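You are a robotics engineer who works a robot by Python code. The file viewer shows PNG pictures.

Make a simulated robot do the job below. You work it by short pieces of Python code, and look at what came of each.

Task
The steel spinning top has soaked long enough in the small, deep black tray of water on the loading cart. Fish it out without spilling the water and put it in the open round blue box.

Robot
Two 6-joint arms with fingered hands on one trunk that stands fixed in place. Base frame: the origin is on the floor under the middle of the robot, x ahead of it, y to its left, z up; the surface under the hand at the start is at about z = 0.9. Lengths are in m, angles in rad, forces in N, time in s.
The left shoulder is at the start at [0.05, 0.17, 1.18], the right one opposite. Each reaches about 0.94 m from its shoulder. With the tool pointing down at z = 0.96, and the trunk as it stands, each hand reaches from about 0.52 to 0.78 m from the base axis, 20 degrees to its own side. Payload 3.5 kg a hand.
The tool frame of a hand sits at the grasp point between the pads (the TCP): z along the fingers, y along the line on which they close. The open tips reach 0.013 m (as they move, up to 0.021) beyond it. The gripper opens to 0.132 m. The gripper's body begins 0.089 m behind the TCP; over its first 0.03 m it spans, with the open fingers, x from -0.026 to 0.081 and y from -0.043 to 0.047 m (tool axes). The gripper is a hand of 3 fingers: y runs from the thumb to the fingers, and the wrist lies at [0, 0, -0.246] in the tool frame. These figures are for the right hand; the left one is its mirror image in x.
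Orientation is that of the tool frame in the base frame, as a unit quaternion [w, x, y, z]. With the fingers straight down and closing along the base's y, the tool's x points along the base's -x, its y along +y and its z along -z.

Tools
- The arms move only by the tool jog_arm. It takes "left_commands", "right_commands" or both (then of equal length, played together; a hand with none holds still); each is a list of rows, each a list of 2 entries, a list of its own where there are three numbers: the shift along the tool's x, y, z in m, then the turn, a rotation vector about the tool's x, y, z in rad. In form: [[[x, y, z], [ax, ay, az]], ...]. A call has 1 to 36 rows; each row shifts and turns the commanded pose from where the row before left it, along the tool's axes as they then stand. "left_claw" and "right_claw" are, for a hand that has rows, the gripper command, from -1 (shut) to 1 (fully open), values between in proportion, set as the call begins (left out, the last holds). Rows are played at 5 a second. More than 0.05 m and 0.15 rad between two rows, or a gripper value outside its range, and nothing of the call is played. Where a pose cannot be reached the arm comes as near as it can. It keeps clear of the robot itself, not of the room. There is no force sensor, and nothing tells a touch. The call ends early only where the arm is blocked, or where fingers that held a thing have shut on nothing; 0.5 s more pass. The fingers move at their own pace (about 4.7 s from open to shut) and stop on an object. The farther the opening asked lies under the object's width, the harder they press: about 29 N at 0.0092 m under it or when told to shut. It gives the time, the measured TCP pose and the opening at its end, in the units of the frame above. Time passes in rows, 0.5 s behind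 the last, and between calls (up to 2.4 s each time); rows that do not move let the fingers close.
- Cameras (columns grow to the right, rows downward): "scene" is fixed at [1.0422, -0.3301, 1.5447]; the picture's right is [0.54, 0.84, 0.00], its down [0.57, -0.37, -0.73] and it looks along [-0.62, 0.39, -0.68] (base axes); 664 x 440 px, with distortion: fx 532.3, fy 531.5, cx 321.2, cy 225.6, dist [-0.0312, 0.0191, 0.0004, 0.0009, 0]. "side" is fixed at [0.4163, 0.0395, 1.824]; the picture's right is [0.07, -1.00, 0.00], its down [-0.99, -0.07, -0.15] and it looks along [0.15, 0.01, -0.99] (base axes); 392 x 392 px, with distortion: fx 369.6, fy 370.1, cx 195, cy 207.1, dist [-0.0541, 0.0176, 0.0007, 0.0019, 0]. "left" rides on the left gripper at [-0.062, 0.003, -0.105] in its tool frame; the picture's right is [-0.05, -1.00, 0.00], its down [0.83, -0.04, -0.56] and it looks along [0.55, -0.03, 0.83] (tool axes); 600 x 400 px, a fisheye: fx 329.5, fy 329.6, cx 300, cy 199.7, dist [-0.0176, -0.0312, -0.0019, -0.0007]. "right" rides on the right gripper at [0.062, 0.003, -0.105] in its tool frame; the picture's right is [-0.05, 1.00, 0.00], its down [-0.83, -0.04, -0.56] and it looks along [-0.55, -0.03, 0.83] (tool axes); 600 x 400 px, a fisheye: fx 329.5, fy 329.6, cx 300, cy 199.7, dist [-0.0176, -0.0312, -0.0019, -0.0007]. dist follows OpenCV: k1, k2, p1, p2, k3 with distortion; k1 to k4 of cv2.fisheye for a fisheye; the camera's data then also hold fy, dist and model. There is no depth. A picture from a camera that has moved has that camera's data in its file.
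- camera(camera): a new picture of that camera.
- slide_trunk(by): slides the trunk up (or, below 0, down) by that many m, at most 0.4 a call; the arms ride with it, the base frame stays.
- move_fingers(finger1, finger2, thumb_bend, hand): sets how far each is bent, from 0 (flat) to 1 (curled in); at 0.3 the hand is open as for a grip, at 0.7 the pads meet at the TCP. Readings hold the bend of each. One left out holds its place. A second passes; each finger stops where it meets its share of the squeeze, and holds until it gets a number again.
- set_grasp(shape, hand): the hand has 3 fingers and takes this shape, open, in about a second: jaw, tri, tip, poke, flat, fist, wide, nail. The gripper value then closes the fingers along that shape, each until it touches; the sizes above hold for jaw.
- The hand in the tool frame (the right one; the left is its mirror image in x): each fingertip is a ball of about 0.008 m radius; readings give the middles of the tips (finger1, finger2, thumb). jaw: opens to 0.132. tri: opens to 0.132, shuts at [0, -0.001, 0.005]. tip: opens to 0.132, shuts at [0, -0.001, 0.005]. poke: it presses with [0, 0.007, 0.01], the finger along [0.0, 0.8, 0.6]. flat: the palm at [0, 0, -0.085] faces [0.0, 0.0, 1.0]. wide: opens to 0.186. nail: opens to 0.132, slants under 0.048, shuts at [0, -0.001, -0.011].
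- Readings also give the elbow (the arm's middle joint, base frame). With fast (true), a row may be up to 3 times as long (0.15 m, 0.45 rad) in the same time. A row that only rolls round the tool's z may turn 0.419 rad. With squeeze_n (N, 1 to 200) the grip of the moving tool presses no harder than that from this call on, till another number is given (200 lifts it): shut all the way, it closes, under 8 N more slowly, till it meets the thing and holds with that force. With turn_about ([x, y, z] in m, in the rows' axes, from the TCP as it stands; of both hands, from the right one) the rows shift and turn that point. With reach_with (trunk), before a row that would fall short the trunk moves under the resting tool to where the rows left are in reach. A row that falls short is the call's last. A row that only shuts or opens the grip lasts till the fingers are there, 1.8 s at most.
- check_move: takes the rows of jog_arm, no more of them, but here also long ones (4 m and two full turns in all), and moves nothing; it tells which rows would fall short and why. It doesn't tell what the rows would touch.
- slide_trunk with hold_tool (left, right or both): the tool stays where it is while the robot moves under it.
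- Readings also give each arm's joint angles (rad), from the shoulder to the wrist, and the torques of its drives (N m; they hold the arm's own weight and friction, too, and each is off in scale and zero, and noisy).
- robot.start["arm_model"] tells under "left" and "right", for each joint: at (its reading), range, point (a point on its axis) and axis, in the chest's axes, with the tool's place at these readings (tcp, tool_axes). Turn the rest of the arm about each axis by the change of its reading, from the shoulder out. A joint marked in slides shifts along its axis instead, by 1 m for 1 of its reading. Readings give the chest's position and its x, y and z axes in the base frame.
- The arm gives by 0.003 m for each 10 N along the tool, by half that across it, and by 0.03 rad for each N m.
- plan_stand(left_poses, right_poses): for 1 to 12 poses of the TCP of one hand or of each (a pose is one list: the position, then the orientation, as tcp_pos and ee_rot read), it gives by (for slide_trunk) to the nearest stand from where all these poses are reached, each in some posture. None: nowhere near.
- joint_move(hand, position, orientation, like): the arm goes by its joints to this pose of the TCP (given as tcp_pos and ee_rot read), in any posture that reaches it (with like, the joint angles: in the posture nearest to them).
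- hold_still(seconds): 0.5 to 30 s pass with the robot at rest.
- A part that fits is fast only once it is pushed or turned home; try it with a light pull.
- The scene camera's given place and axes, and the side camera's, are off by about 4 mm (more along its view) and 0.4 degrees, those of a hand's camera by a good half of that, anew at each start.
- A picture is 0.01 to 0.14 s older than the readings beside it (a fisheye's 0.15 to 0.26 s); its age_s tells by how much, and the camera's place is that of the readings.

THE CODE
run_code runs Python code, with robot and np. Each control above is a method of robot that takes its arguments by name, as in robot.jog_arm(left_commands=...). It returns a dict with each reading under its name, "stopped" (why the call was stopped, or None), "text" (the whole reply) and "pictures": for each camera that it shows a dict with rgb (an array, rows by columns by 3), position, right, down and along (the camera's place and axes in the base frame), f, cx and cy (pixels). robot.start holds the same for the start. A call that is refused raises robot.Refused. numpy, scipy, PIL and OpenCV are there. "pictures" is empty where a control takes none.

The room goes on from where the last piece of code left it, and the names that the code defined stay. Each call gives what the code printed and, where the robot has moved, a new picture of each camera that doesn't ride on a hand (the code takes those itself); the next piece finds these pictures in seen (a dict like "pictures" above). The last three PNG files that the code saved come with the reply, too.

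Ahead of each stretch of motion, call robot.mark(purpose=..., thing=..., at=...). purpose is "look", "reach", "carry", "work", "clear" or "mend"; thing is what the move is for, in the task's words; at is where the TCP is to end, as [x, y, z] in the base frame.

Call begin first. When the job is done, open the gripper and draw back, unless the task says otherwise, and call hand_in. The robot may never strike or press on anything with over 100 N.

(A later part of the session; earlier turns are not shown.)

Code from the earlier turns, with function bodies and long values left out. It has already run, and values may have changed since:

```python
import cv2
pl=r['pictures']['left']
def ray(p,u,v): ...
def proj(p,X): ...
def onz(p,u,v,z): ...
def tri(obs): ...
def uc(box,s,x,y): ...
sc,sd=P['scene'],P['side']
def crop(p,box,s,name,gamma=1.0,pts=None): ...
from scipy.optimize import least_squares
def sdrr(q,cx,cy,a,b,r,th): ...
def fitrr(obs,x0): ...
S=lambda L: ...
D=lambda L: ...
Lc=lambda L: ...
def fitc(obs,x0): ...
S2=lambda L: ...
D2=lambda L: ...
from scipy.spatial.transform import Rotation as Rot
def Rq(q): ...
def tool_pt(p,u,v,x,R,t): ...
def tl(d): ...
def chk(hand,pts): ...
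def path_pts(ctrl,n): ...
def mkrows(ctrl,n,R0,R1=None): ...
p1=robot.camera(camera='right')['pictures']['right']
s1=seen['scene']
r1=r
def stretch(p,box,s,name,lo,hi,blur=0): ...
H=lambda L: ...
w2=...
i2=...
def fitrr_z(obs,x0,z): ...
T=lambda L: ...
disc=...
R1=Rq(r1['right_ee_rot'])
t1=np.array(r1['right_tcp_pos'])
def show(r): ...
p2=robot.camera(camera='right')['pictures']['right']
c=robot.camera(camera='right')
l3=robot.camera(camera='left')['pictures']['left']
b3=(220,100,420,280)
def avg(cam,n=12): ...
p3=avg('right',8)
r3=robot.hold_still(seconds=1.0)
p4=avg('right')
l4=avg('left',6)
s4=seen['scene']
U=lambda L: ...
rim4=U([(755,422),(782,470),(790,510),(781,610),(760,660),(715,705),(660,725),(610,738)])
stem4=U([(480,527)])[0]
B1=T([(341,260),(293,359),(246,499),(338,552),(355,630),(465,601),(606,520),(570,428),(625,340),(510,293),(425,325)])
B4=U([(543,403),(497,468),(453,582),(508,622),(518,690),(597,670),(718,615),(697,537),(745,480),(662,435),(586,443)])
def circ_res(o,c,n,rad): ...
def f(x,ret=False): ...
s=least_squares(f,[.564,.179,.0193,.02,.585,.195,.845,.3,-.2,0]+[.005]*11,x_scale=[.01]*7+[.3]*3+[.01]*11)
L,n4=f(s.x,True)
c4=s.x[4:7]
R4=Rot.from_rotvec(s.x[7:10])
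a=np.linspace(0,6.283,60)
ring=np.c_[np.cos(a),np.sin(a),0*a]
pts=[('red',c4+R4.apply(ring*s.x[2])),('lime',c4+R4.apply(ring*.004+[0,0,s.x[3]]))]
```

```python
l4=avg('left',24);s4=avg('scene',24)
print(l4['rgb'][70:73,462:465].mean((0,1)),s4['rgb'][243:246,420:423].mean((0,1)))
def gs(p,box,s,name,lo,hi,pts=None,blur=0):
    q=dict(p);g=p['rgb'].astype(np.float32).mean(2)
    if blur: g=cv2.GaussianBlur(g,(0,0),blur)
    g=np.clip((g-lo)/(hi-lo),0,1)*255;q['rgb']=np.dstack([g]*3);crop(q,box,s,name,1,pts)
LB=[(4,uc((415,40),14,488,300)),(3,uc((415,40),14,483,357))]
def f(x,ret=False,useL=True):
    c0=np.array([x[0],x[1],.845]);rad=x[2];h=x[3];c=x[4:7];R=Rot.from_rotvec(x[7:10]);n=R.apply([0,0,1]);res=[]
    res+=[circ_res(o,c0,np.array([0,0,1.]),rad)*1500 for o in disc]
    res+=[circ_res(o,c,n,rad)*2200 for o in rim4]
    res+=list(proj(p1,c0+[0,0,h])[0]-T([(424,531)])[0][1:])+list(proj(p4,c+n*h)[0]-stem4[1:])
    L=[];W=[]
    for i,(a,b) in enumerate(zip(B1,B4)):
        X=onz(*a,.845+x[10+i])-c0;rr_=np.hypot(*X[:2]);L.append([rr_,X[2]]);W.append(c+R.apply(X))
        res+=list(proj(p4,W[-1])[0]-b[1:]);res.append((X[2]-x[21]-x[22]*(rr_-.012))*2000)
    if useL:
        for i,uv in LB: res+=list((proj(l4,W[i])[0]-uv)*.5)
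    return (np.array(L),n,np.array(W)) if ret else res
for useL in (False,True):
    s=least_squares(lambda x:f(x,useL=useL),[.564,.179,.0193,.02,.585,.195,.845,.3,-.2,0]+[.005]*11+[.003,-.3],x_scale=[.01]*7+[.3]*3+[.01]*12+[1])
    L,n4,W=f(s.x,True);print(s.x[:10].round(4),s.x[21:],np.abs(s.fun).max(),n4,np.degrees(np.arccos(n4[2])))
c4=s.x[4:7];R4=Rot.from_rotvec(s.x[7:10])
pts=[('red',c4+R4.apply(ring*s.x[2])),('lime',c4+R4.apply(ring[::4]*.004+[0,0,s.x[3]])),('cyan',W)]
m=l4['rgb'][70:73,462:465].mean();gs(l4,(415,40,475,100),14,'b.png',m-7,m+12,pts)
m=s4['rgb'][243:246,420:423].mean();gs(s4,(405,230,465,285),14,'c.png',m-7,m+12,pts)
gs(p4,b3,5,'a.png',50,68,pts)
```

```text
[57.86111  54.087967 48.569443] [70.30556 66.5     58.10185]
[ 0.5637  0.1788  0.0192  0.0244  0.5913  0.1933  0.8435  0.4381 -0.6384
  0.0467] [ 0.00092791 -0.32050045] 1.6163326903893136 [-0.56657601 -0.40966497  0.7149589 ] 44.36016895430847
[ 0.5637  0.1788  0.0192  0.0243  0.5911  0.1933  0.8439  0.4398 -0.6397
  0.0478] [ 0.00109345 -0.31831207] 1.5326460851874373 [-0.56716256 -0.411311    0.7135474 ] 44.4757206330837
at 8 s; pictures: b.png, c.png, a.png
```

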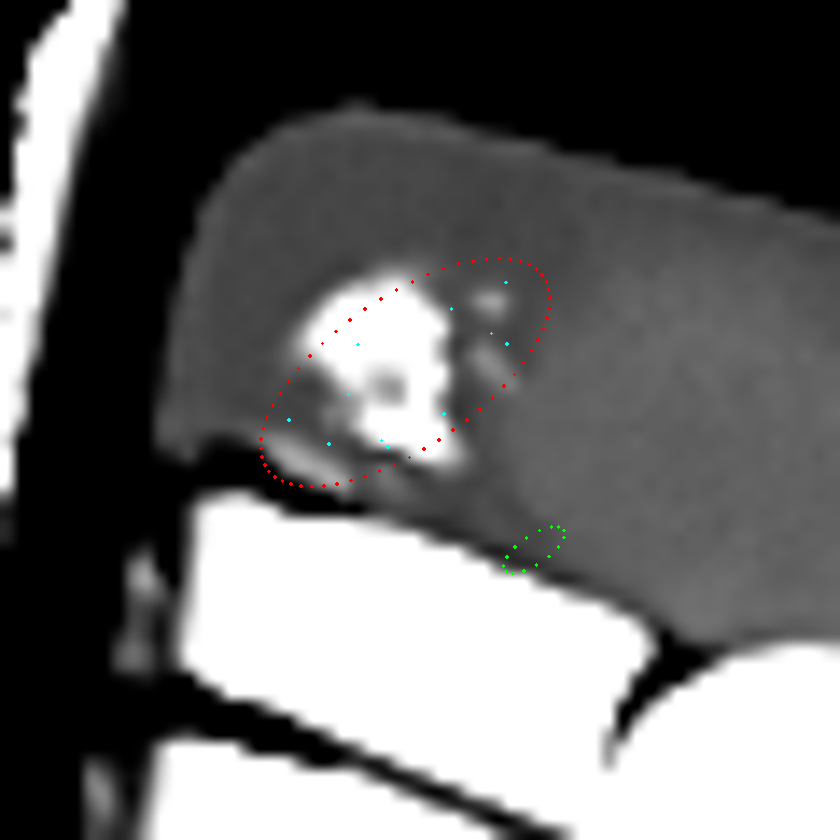

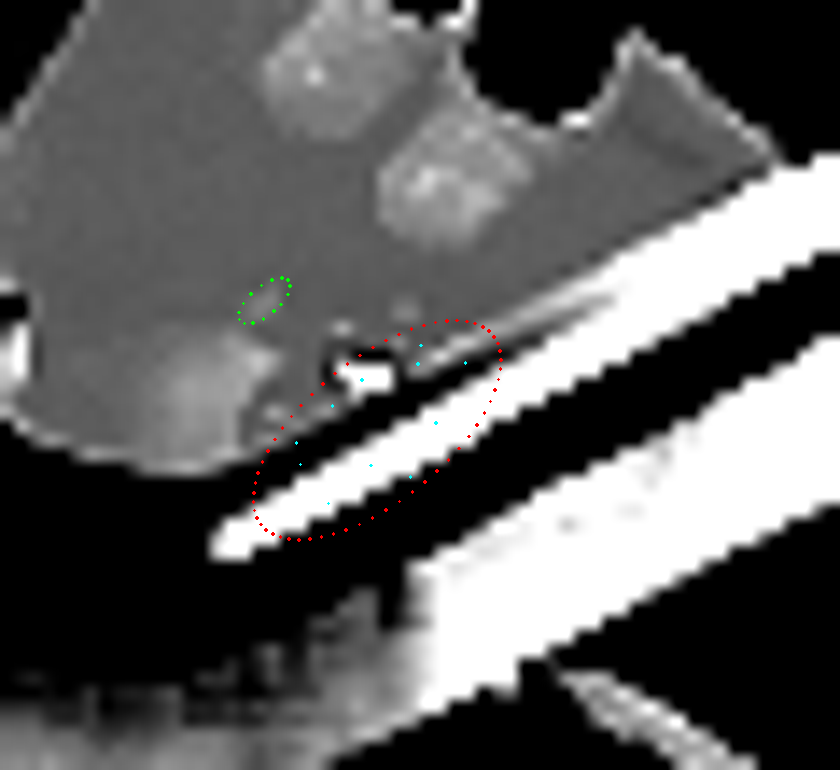

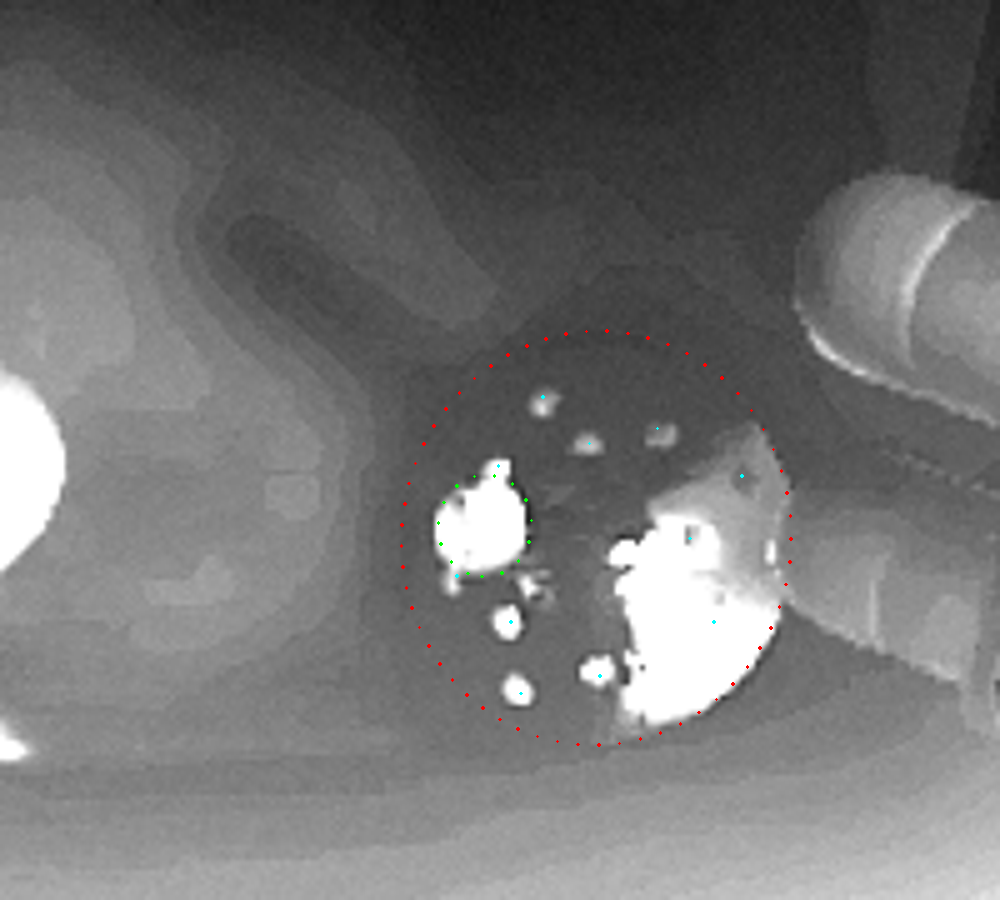

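```python
R2=Rq(r3['right_ee_rot']);t2=np.array(r3['right_tcp_pos'])
# scene bias from the fingertips
print(proj(s4,R2.apply(r3['right_fingertips'])+t2),[uc((405,230),14,*q) for q in [(325,78),(438,188)]])
s4c=dict(s4);s4c['cx']=s4['cx']-.5;s4c['cy']=s4['cy']+1.7
s1c=dict(s1);s1c['cx']=s1['cx']-.5;s1c['cy']=s1['cy']+1.7
scc=dict(sc);scc['cx']=sc['cx']-.5;scc['cy']=sc['cy']+1.7
print('stem now',tri([stem4,(s4c,*uc((405,230),14,263,301))]))
print('stem before',tri(T([(424,531)])+[(scc,*uc((400,238),26,440,235))]))
cp=np.array([.062,.003,-.105]);cr=np.array([-.05,1,0]);cd=np.array([-.83,-.04,-.56]);ca=np.array([-.55,-.03,.83])
def boxedges(c,ax,n=8):
    out=[];t=np.linspace(-1,1,n)
    for i in range(3):
        j,k=(i+1)%3,(i+2)%3
        for a in(-1,1):
            for b in(-1,1): out+=[c+ax[i]*q+ax[j]*a+ax[k]*b for q in t]
    return np.array(out)
cam=boxedges(cp-ca*.012,[cr*.012,cd*.012,ca*.01])
blk=boxedges(np.array([-.047,0,-.103]),[np.array([.011,0,0]),np.array([0,.007,0]),np.array([0,0,.02])])
crop(s1c,(380,110,480,200),9,'a.png',.6,[('red',R1.apply(cam)+t1),('cyan',R1.apply(blk)+t1),('lime',[R1.apply(cp)+t1])])
crop(s4c,(375,150,475,265),8,'b.png',.6,[('red',R2.apply(cam)+t2),('cyan',R2.apply(blk)+t2),('lime',[R2.apply(cp)+t2])])
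crop(l4,(400,40,600,240),5,'c.png',.6,[('red',R2.apply(cam)+t2),('cyan',R2.apply(blk)+t2),('lime',[R2.apply(cp)+t2])])
```

```text
[[426.93942625 238.56948198]
 [435.93616821 245.84941457]
 [400.73762393 257.07887318]] [(427.75, 235.10714285714286), (435.82142857142856, 242.96428571428572)]
stem now (array([0.57610553, 0.18360599, 0.86392847]), [0.0009, 0.0009])
stem before (array([0.56341976, 0.17892206, 0.86747733]), [0.0001, 0.0001])
at 8 s; pictures: a.png, b.png, c.png
```

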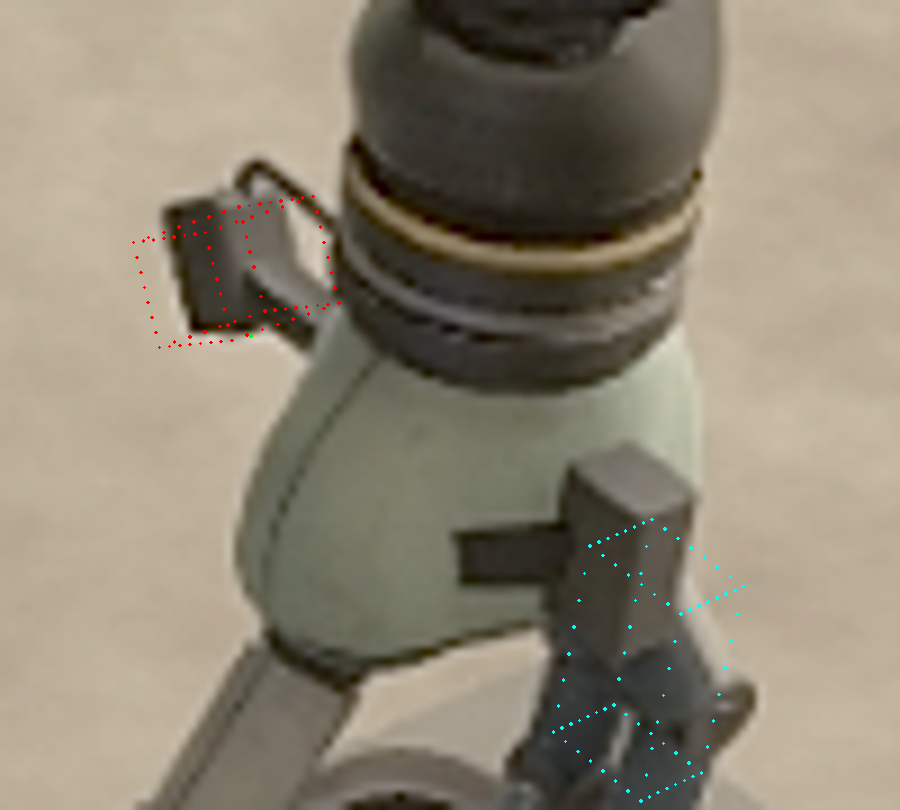

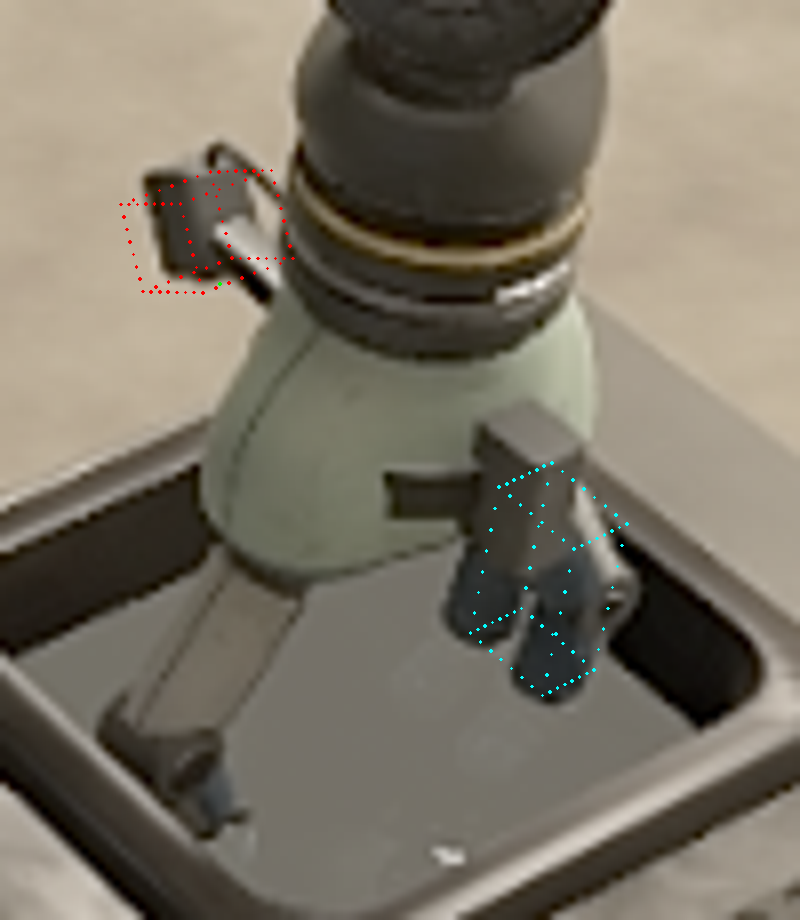

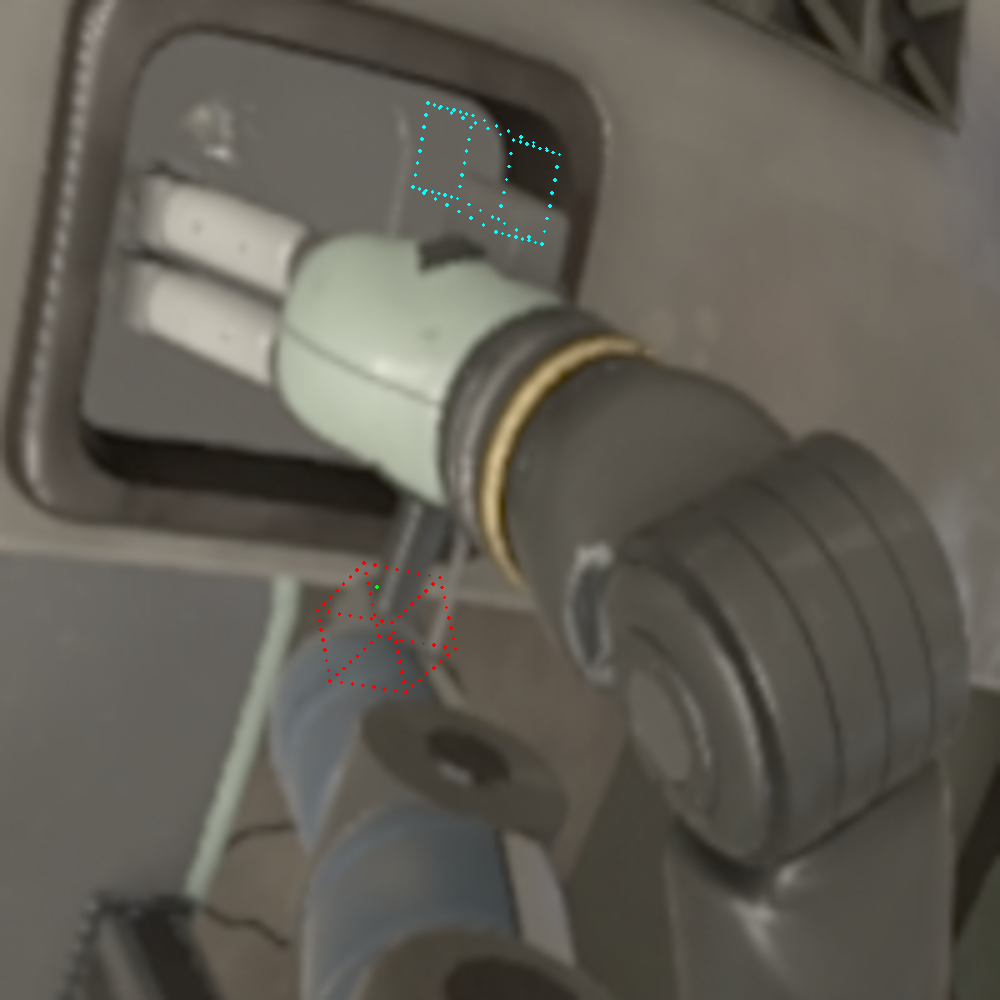

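```python
from scipy.optimize import brentq
ZW=.881;NW=1.333
def wray(p,u,v):
    o,d=ray(p,u,v);X=o+d*(ZW-o[2])/d[2];h=d[:2]/NW;return X,np.r_[h,-np.sqrt(1-h@h)]
def wonz(p,u,v,z):
    o,d=wray(p,u,v);return o+d*(z-o[2])/d[2]
def wapp(p,Xs):
    out=[];o=np.array(p['position'])
    for X in np.atleast_2d(Xs):
        if X[2]>=ZW: out.append(X);continue
        e=X[:2]-o[:2];L=np.linalg.norm(e);a=o[2]-ZW;b=ZW-X[2]
        t=brentq(lambda t:t/np.hypot(t,a)-NW*(L-t)/np.hypot(L-t,b),0,L,xtol=1e-13)
        out.append(np.r_[o[:2]+e/L*t,ZW])
    return np.array(out)
wproj=lambda p,X:proj(p,wapp(p,X))
def wtri(obs):
    A=np.zeros((3,3));b=np.zeros(3);R=[]
    for p,u,v in obs:
        o,d=wray(p,u,v);M=np.eye(3)-np.outer(d,d);A+=M;b+=M@o;R.append((o,M))
    X=np.linalg.solve(A,b); return X.round(4),[round(float(np.linalg.norm(M@(X-o))),4) for o,M in R]
print('stem before',wtri(T([(424,531)])+[(scc,*uc((400,238),26,440,235))]+Lc([(438,434)])),wtri(T([(424,531)])+Lc([(438,434)])))
print('disc before',wtri([(scc,*uc((400,238),26,435,440))]+T([(428,432)])+Lc([(412,418)])),wtri(T([(428,432)])+Lc([(412,418)])))
print('stem now',wtri([stem4,(s4c,*uc((405,230),14,263,301))]))
for i,uv in LB: print('bubble',wtri([B4[i],(l4,*uv)]))
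def sph(c,r,n=300):
    k=np.arange(n)+.5;z=1-2*k/n;ph=k*2.39996;return c+r*np.c_[np.sqrt(1-z*z)*np.cos(ph),np.sqrt(1-z*z)*np.sin(ph),z]
tips=R2.apply(r3['right_fingertips'])+t2
bal=np.vstack([sph(tips[0],.008),sph(tips[1],.008),sph(tips[2],.009)])
gs(p4,(140,100,480,280),4,'a.png',48,85,[('red',wapp(p4,bal))])
tips1=R1.apply(r1['right_fingertips'])+t1
crop(p1,(140,100,480,280),4,'b.png',.7,[('red',np.vstack([sph(tips1[0],.008),sph(tips1[1],.008),sph(tips1[2],.009)]))])
gs(s4c,(390,220,465,285),12,'c.png',58,77,[('red',wapp(s4c,bal[::3]))])
```

```text
stem before (array([0.5643, 0.1791, 0.8592]), [0.0002, 0.0009, 0.0009]) (array([0.5648, 0.179 , 0.857 ]), [0.0002, 0.0002])
disc before (array([0.5645, 0.1799, 0.8279]), [0.0006, 0.001, 0.0009]) (array([0.5642, 0.1798, 0.8286]), [0.0009, 0.0009])
stem now (array([0.5765, 0.1834, 0.8546]), [0.0007, 0.0007])
bubble (array([0.602 , 0.1869, 0.8361]), [0.0008, 0.0008])
bubble (array([0.5955, 0.186 , 0.8342]), [0.0006, 0.0006])
at 8 s; pictures: a.png, b.png, c.png
```

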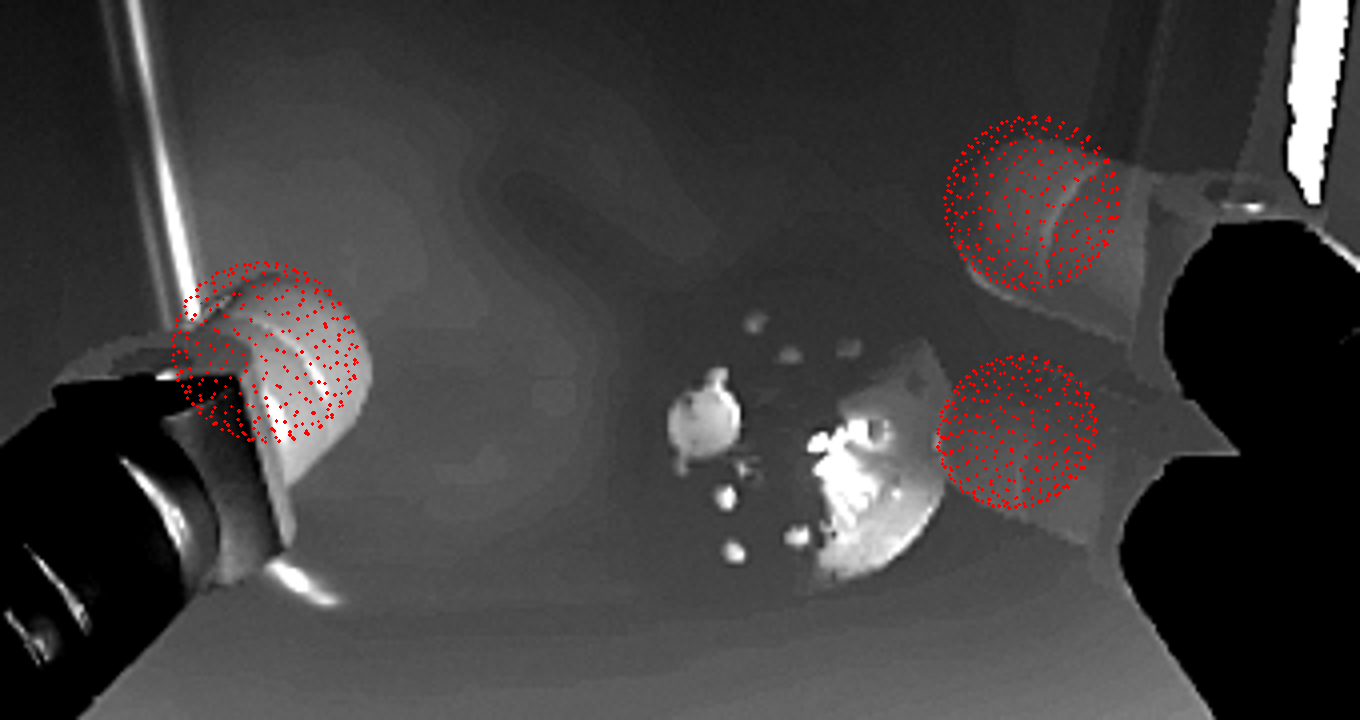

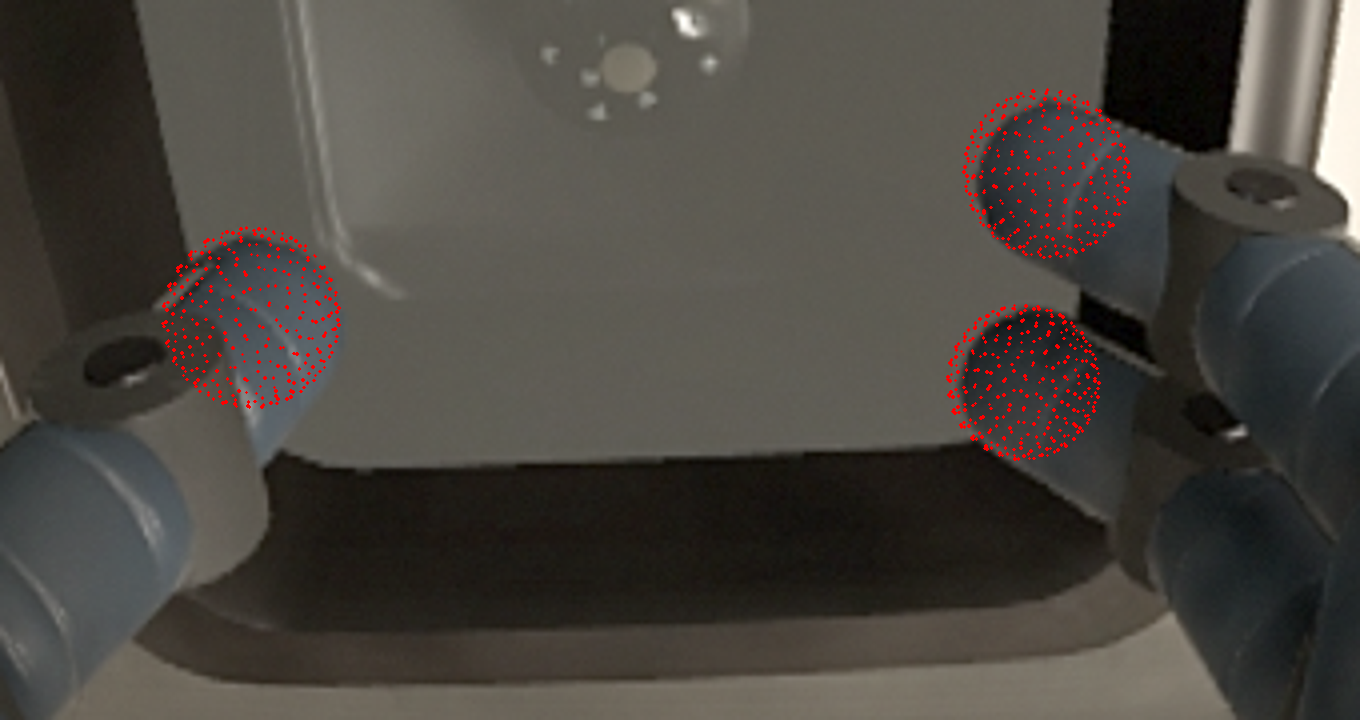

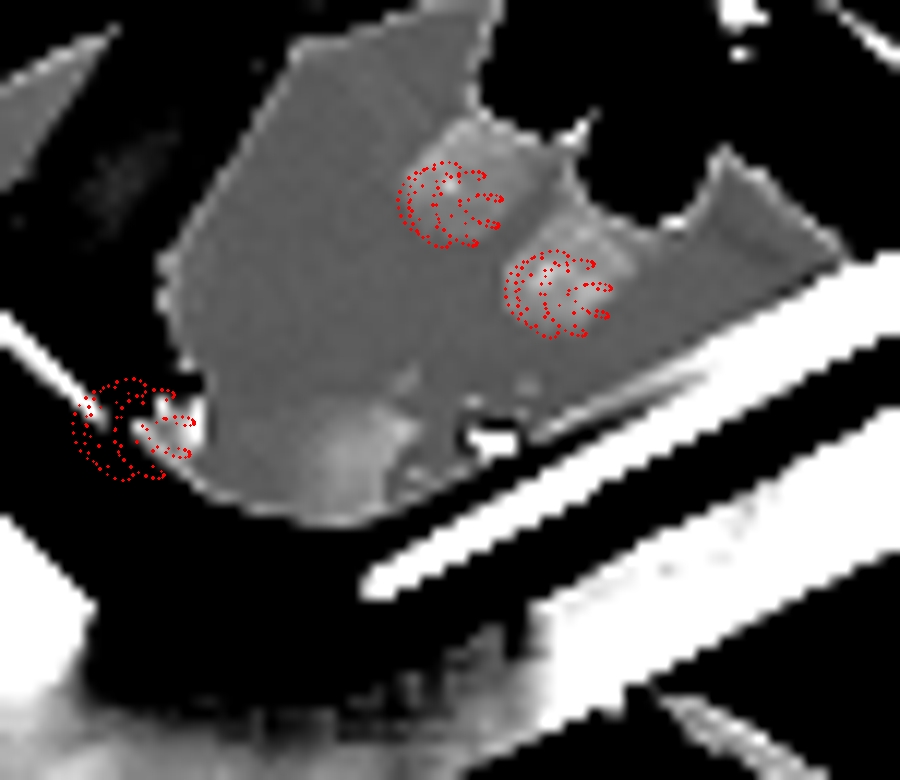

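```python
def zw(p): return .883 if any(p is q for q in (p4,l4,s4c)) or p.get('late') else .881
def wray(p,u,v):
    o,d=ray(p,u,v);X=o+d*(zw(p)-o[2])/d[2];h=d[:2]/NW;return X,np.r_[h,-np.sqrt(1-h@h)]
def wapp(p,Xs):
    out=[];o=np.array(p['position']);Z_=zw(p)
    for X in np.atleast_2d(Xs):
        if X[2]>=Z_: out.append(X);continue
        e=X[:2]-o[:2];L=np.linalg.norm(e);a=o[2]-Z_;b=Z_-X[2]
        t=brentq(lambda t:t/np.hypot(t,a)-NW*(L-t)/np.hypot(L-t,b),0,L,xtol=1e-14)
        out.append(np.r_[o[:2]+e/L*t,Z_])
    return np.array(out)
def circ_res(o,c,n,rad):
    O,d=wray(*o);X=O+d*((c-O)@n)/(d@n);return np.linalg.norm(X-c)-rad
def f(x,ret=False):
    c0=np.array([x[0],x[1],x[23]]);rad=x[2];h=x[3];c=x[4:7];R=Rot.from_rotvec(x[7:10]);n=R.apply([0,0,1]);res=[]
    res+=[circ_res(o,c0,np.array([0,0,1.]),rad)*1500 for o in disc]
    res+=[circ_res(o,c,n,rad)*2200 for o in rim4]
    for o in T([(424,531)])+[(scc,*uc((400,238),26,440,235))]+Lc([(438,434)]): res+=list(wproj(o[0],c0+[0,0,h])[0]-o[1:])
    for o in [(scc,*uc((400,238),26,435,440))]+Lc([(412,418)]): res+=list((wproj(o[0],c0)[0]-o[1:])*.6)
    for o in [stem4,(s4c,*uc((405,230),14,263,301))]: res+=list(wproj(o[0],c+n*h)[0]-o[1:])
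    L=[];W=[]
    for i,(a,b) in enumerate(zip(B1,B4)):
        X=wonz(*a,c0[2]+x[10+i])-c0;rr_=np.hypot(*X[:2]);L.append([rr_,X[2]]);W.append(c+R.apply(X))
        res+=list(wproj(p4,W[-1])[0]-b[1:]);res.append((X[2]-x[21]-x[22]*(rr_-.012))*2000)
    for i,uv in LB: res+=list((wproj(l4,W[i])[0]-uv)*.5)
    return (np.array(L),n,np.array(W)) if ret else res
s=least_squares(f,[.564,.179,.0193,.03,.585,.195,.83,.3,-.2,0]+[.005]*11+[.003,-.3,.83],x_scale=[.01]*7+[.3]*3+[.01]*12+[1,.01])
L,n4,W=f(s.x,True);print(s.x[:10].round(4),s.x[21:],np.abs(s.fun).max(),n4,np.degrees(np.arccos(n4[2])));print(L.round(4))
c4=s.x[4:7];R4=Rot.from_rotvec(s.x[7:10]);RAD=s.x[2];HS=s.x[3]
pt=[('red',c4+R4.apply(ring*RAD)),('lime',c4+R4.apply(ring[::4]*.004+[0,0,HS])),('cyan',W)]
ap=lambda p:[(c,wapp(p,X)) for c,X in pt]
m=l4['rgb'][70:73,462:465].mean();gs(l4,(415,40,475,100),14,'b.png',m-7,m+22,ap(l4))
gs(p4,b3,5,'a.png',50,68,ap(p4))
c0=np.array([s.x[0],s.x[1],s.x[23]])
gs(scc,(400,235,440,270),22,'c.png',55,110,[('red',wapp(scc,c0+ring*RAD)),('lime',wapp(scc,c0+ring*.004+[0,0,HS]))])
for z in [.805,.81,.815,.82,.825]:
    print(z,'-y edge',wonz(pl,*uc((310,5),6,627,440),z).round(4)[1],wonz(*H([(375,320)])[0],z).round(4)[1],wonz(p4,*uc((140,100),4,172,200),z).round(4)[1],'| -x edge',wonz(scc,*uc((345,175),7,380,465),z).round(4)[0],'+x',wonz(sd,*uc((95,155),9,540,293),z).round(4)[0],wonz(*H([(600,520)])[0],z).round(4)[0],wonz(p4,*uc((140,100),4,500,605),z).round(4)[0])
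```

```text
[ 0.5643  0.1788  0.0192  0.0293  0.5907  0.1934  0.8281  0.3772 -0.5039
  0.0125] [ 0.00264017 -0.50628793  0.83060854] 1.2447220634037421 [-0.46898259 -0.35587112  0.80833847] 36.06608864994496
[[0.0144 0.0014]
 [0.0111 0.0031]
 [0.0134 0.0018]
 [0.01   0.0036]
 [0.0154 0.0011]
 [0.0122 0.0026]
 [0.0142 0.0016]
 [0.0102 0.0034]
 [0.0158 0.0008]
 [0.0124 0.0023]
 [0.009  0.0043]]
0.805 -y edge 0.12 0.1203 0.1205 | -x edge 0.5101 +x 0.6184 0.6223 0.6263
0.81 -y edge 0.1213 0.1213 0.122 | -x edge 0.5124 +x 0.6176 0.6203 0.6234
0.815 -y edge 0.1226 0.1224 0.1235 | -x edge 0.5147 +x 0.6169 0.6184 0.6205
0.82 -y edge 0.1239 0.1234 0.125 | -x edge 0.5171 +x 0.6161 0.6164 0.6176
0.825 -y edge 0.1253 0.1245 0.1265 | -x edge 0.5194 +x 0.6154 0.6145 0.6147
at 8 s; pictures: b.png, a.png, c.png
```

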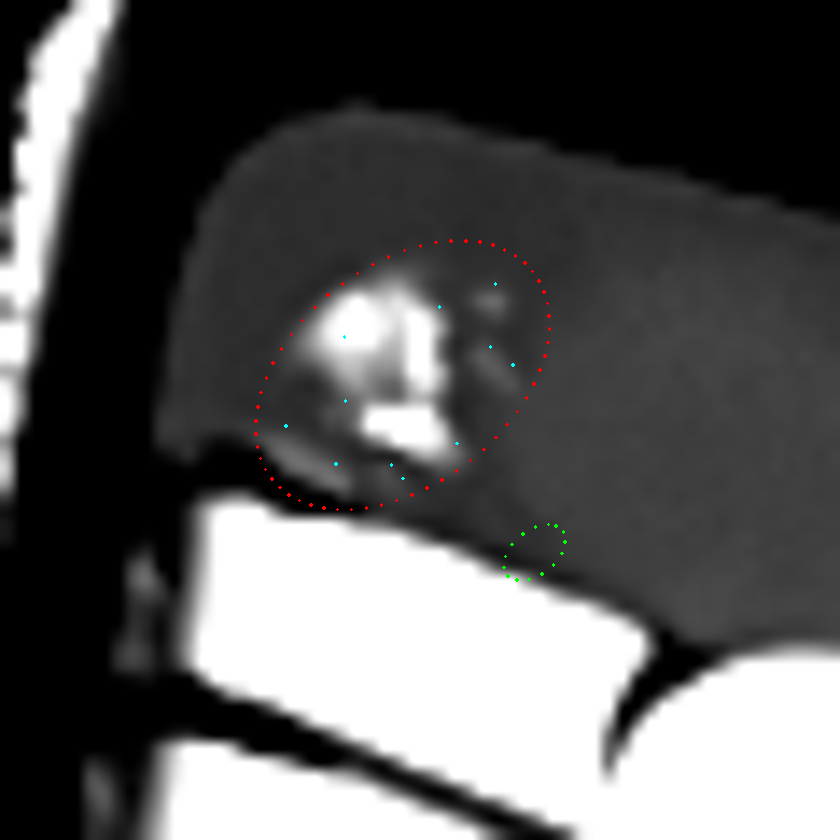

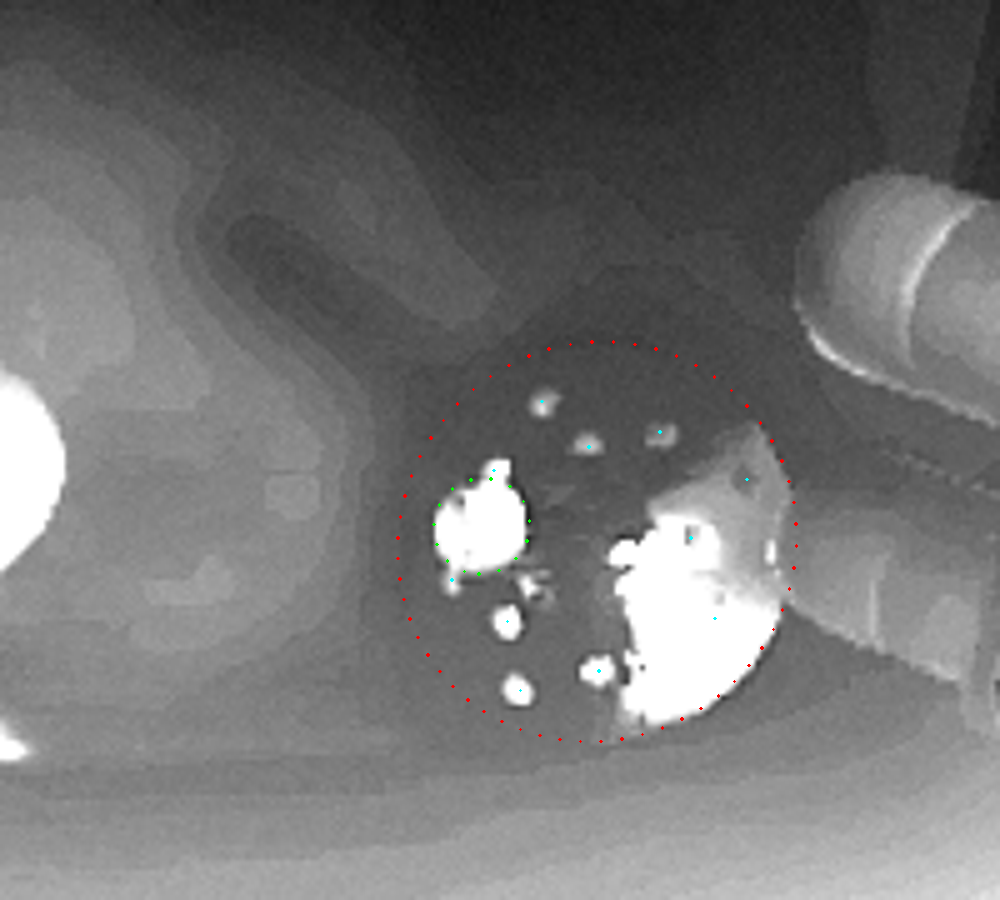

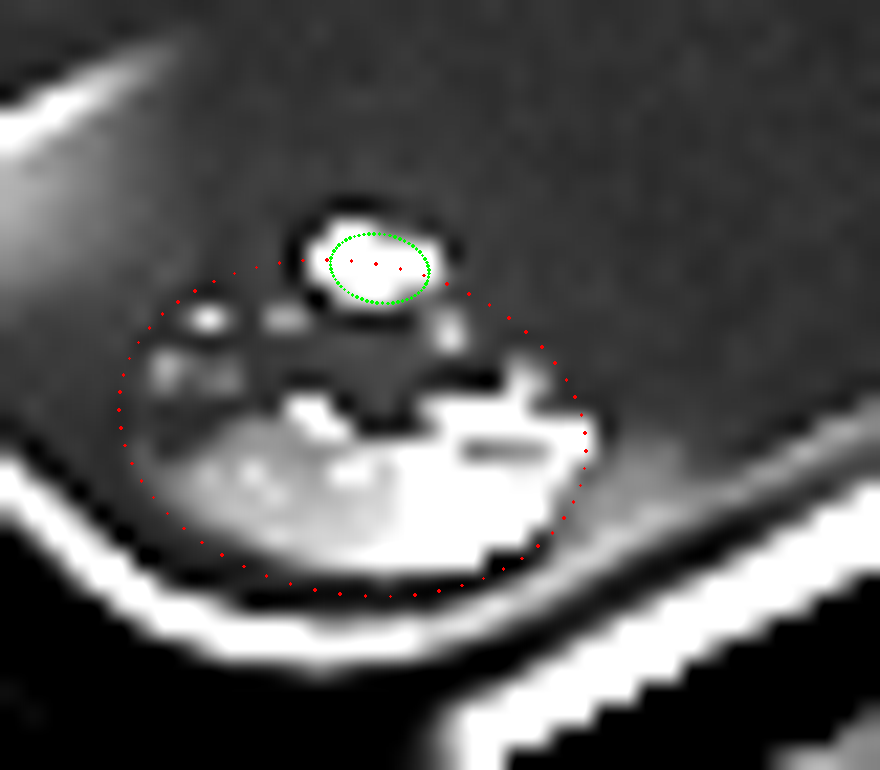

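```python
crop(p4,(60,150,260,330),5,'a.png',.6);crop(p4,(390,130,590,310),5,'b.png',.6)
for n,(u,v),x in [('th pip',(216,503),.0105),('th pip out',(156,520),.0105),('th pip in',(281,490),.0105),('f pip',(1022,405),.022),('f pip out',(1080,422),.022),('f pip in',(966,392),.022)]:
    print(n,tool_pt(p2,u/2-.25,v/2-.25,x,R2,t2))
for q in [(308,388),(405,383),(428,472),(870,307),(938,307),(858,392),(850,426),(838,492)]:
    print(q,R2.inv().apply(onz(p2,q[0]/2,q[1]/2,.883)-t2).round(4))
w4=[(p2,u/2,v/2) for u,v in [(191,195),(205,140),(250,97),(400,60),(620,38),(800,40),(920,55),(985,98),(1014,160),(1008,260),(990,355),(895,580),(830,613),(700,627),(550,631),(420,629),(350,607),(250,435),(212,310)]]
print(fitrr_z(w4,[.56,.18,.06,.06,.02,0],.883),fitrr(w4+w2,[.56,.18,.06,.06,.02,0,.88]))
i4=[(p2,u/2,v/2) for u,v in [(1161,205),(1145,125),(1100,70),(1000,35),(800,5),(1150,300),(1120,430),(800,735),(600,755),(420,752),(140,500),(75,340),(48,220),(80,135),(150,90)]]
print(fitrr(i4+i2,[.56,.18,.06,.06,.02,0,.91]))
```

```text
th pip [ 0.0105 -0.0519 -0.0499]
th pip out [ 0.0105 -0.0612 -0.0539]
th pip in [ 0.0105 -0.0422 -0.047 ]
f pip [ 0.022   0.0504 -0.0511]
f pip out [ 0.022   0.0576 -0.0554]
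f pip in [ 0.022   0.0436 -0.0478]
(308, 388) [ 0.0098 -0.0484 -0.0208]
(405, 383) [ 0.0098 -0.0309 -0.0208]
(428, 472) [-0.0084 -0.0309 -0.0208]
(870, 307) [ 0.0197  0.0411 -0.0208]
(938, 307) [ 0.0197  0.0533 -0.0208]
(858, 392) [ 0.0044  0.0415 -0.0208]
(850, 426) [-0.0024  0.0412 -0.0208]
(838, 492) [-0.0173  0.0416 -0.0208]
(array([ 0.563 ,  0.1791,  0.0566,  0.0644,  0.0226, -0.0067]), np.float64(0.0007)) (array([ 0.5648,  0.179 ,  0.0589,  0.0665,  0.0227, -0.0065,  0.8799]), np.float64(0.0012))
(array([0.5671, 0.1796, 0.066 , 0.0745, 0.0232, 0.0012, 0.9072]), np.float64(0.004))
at 8 s; pictures: a.png, b.png
```

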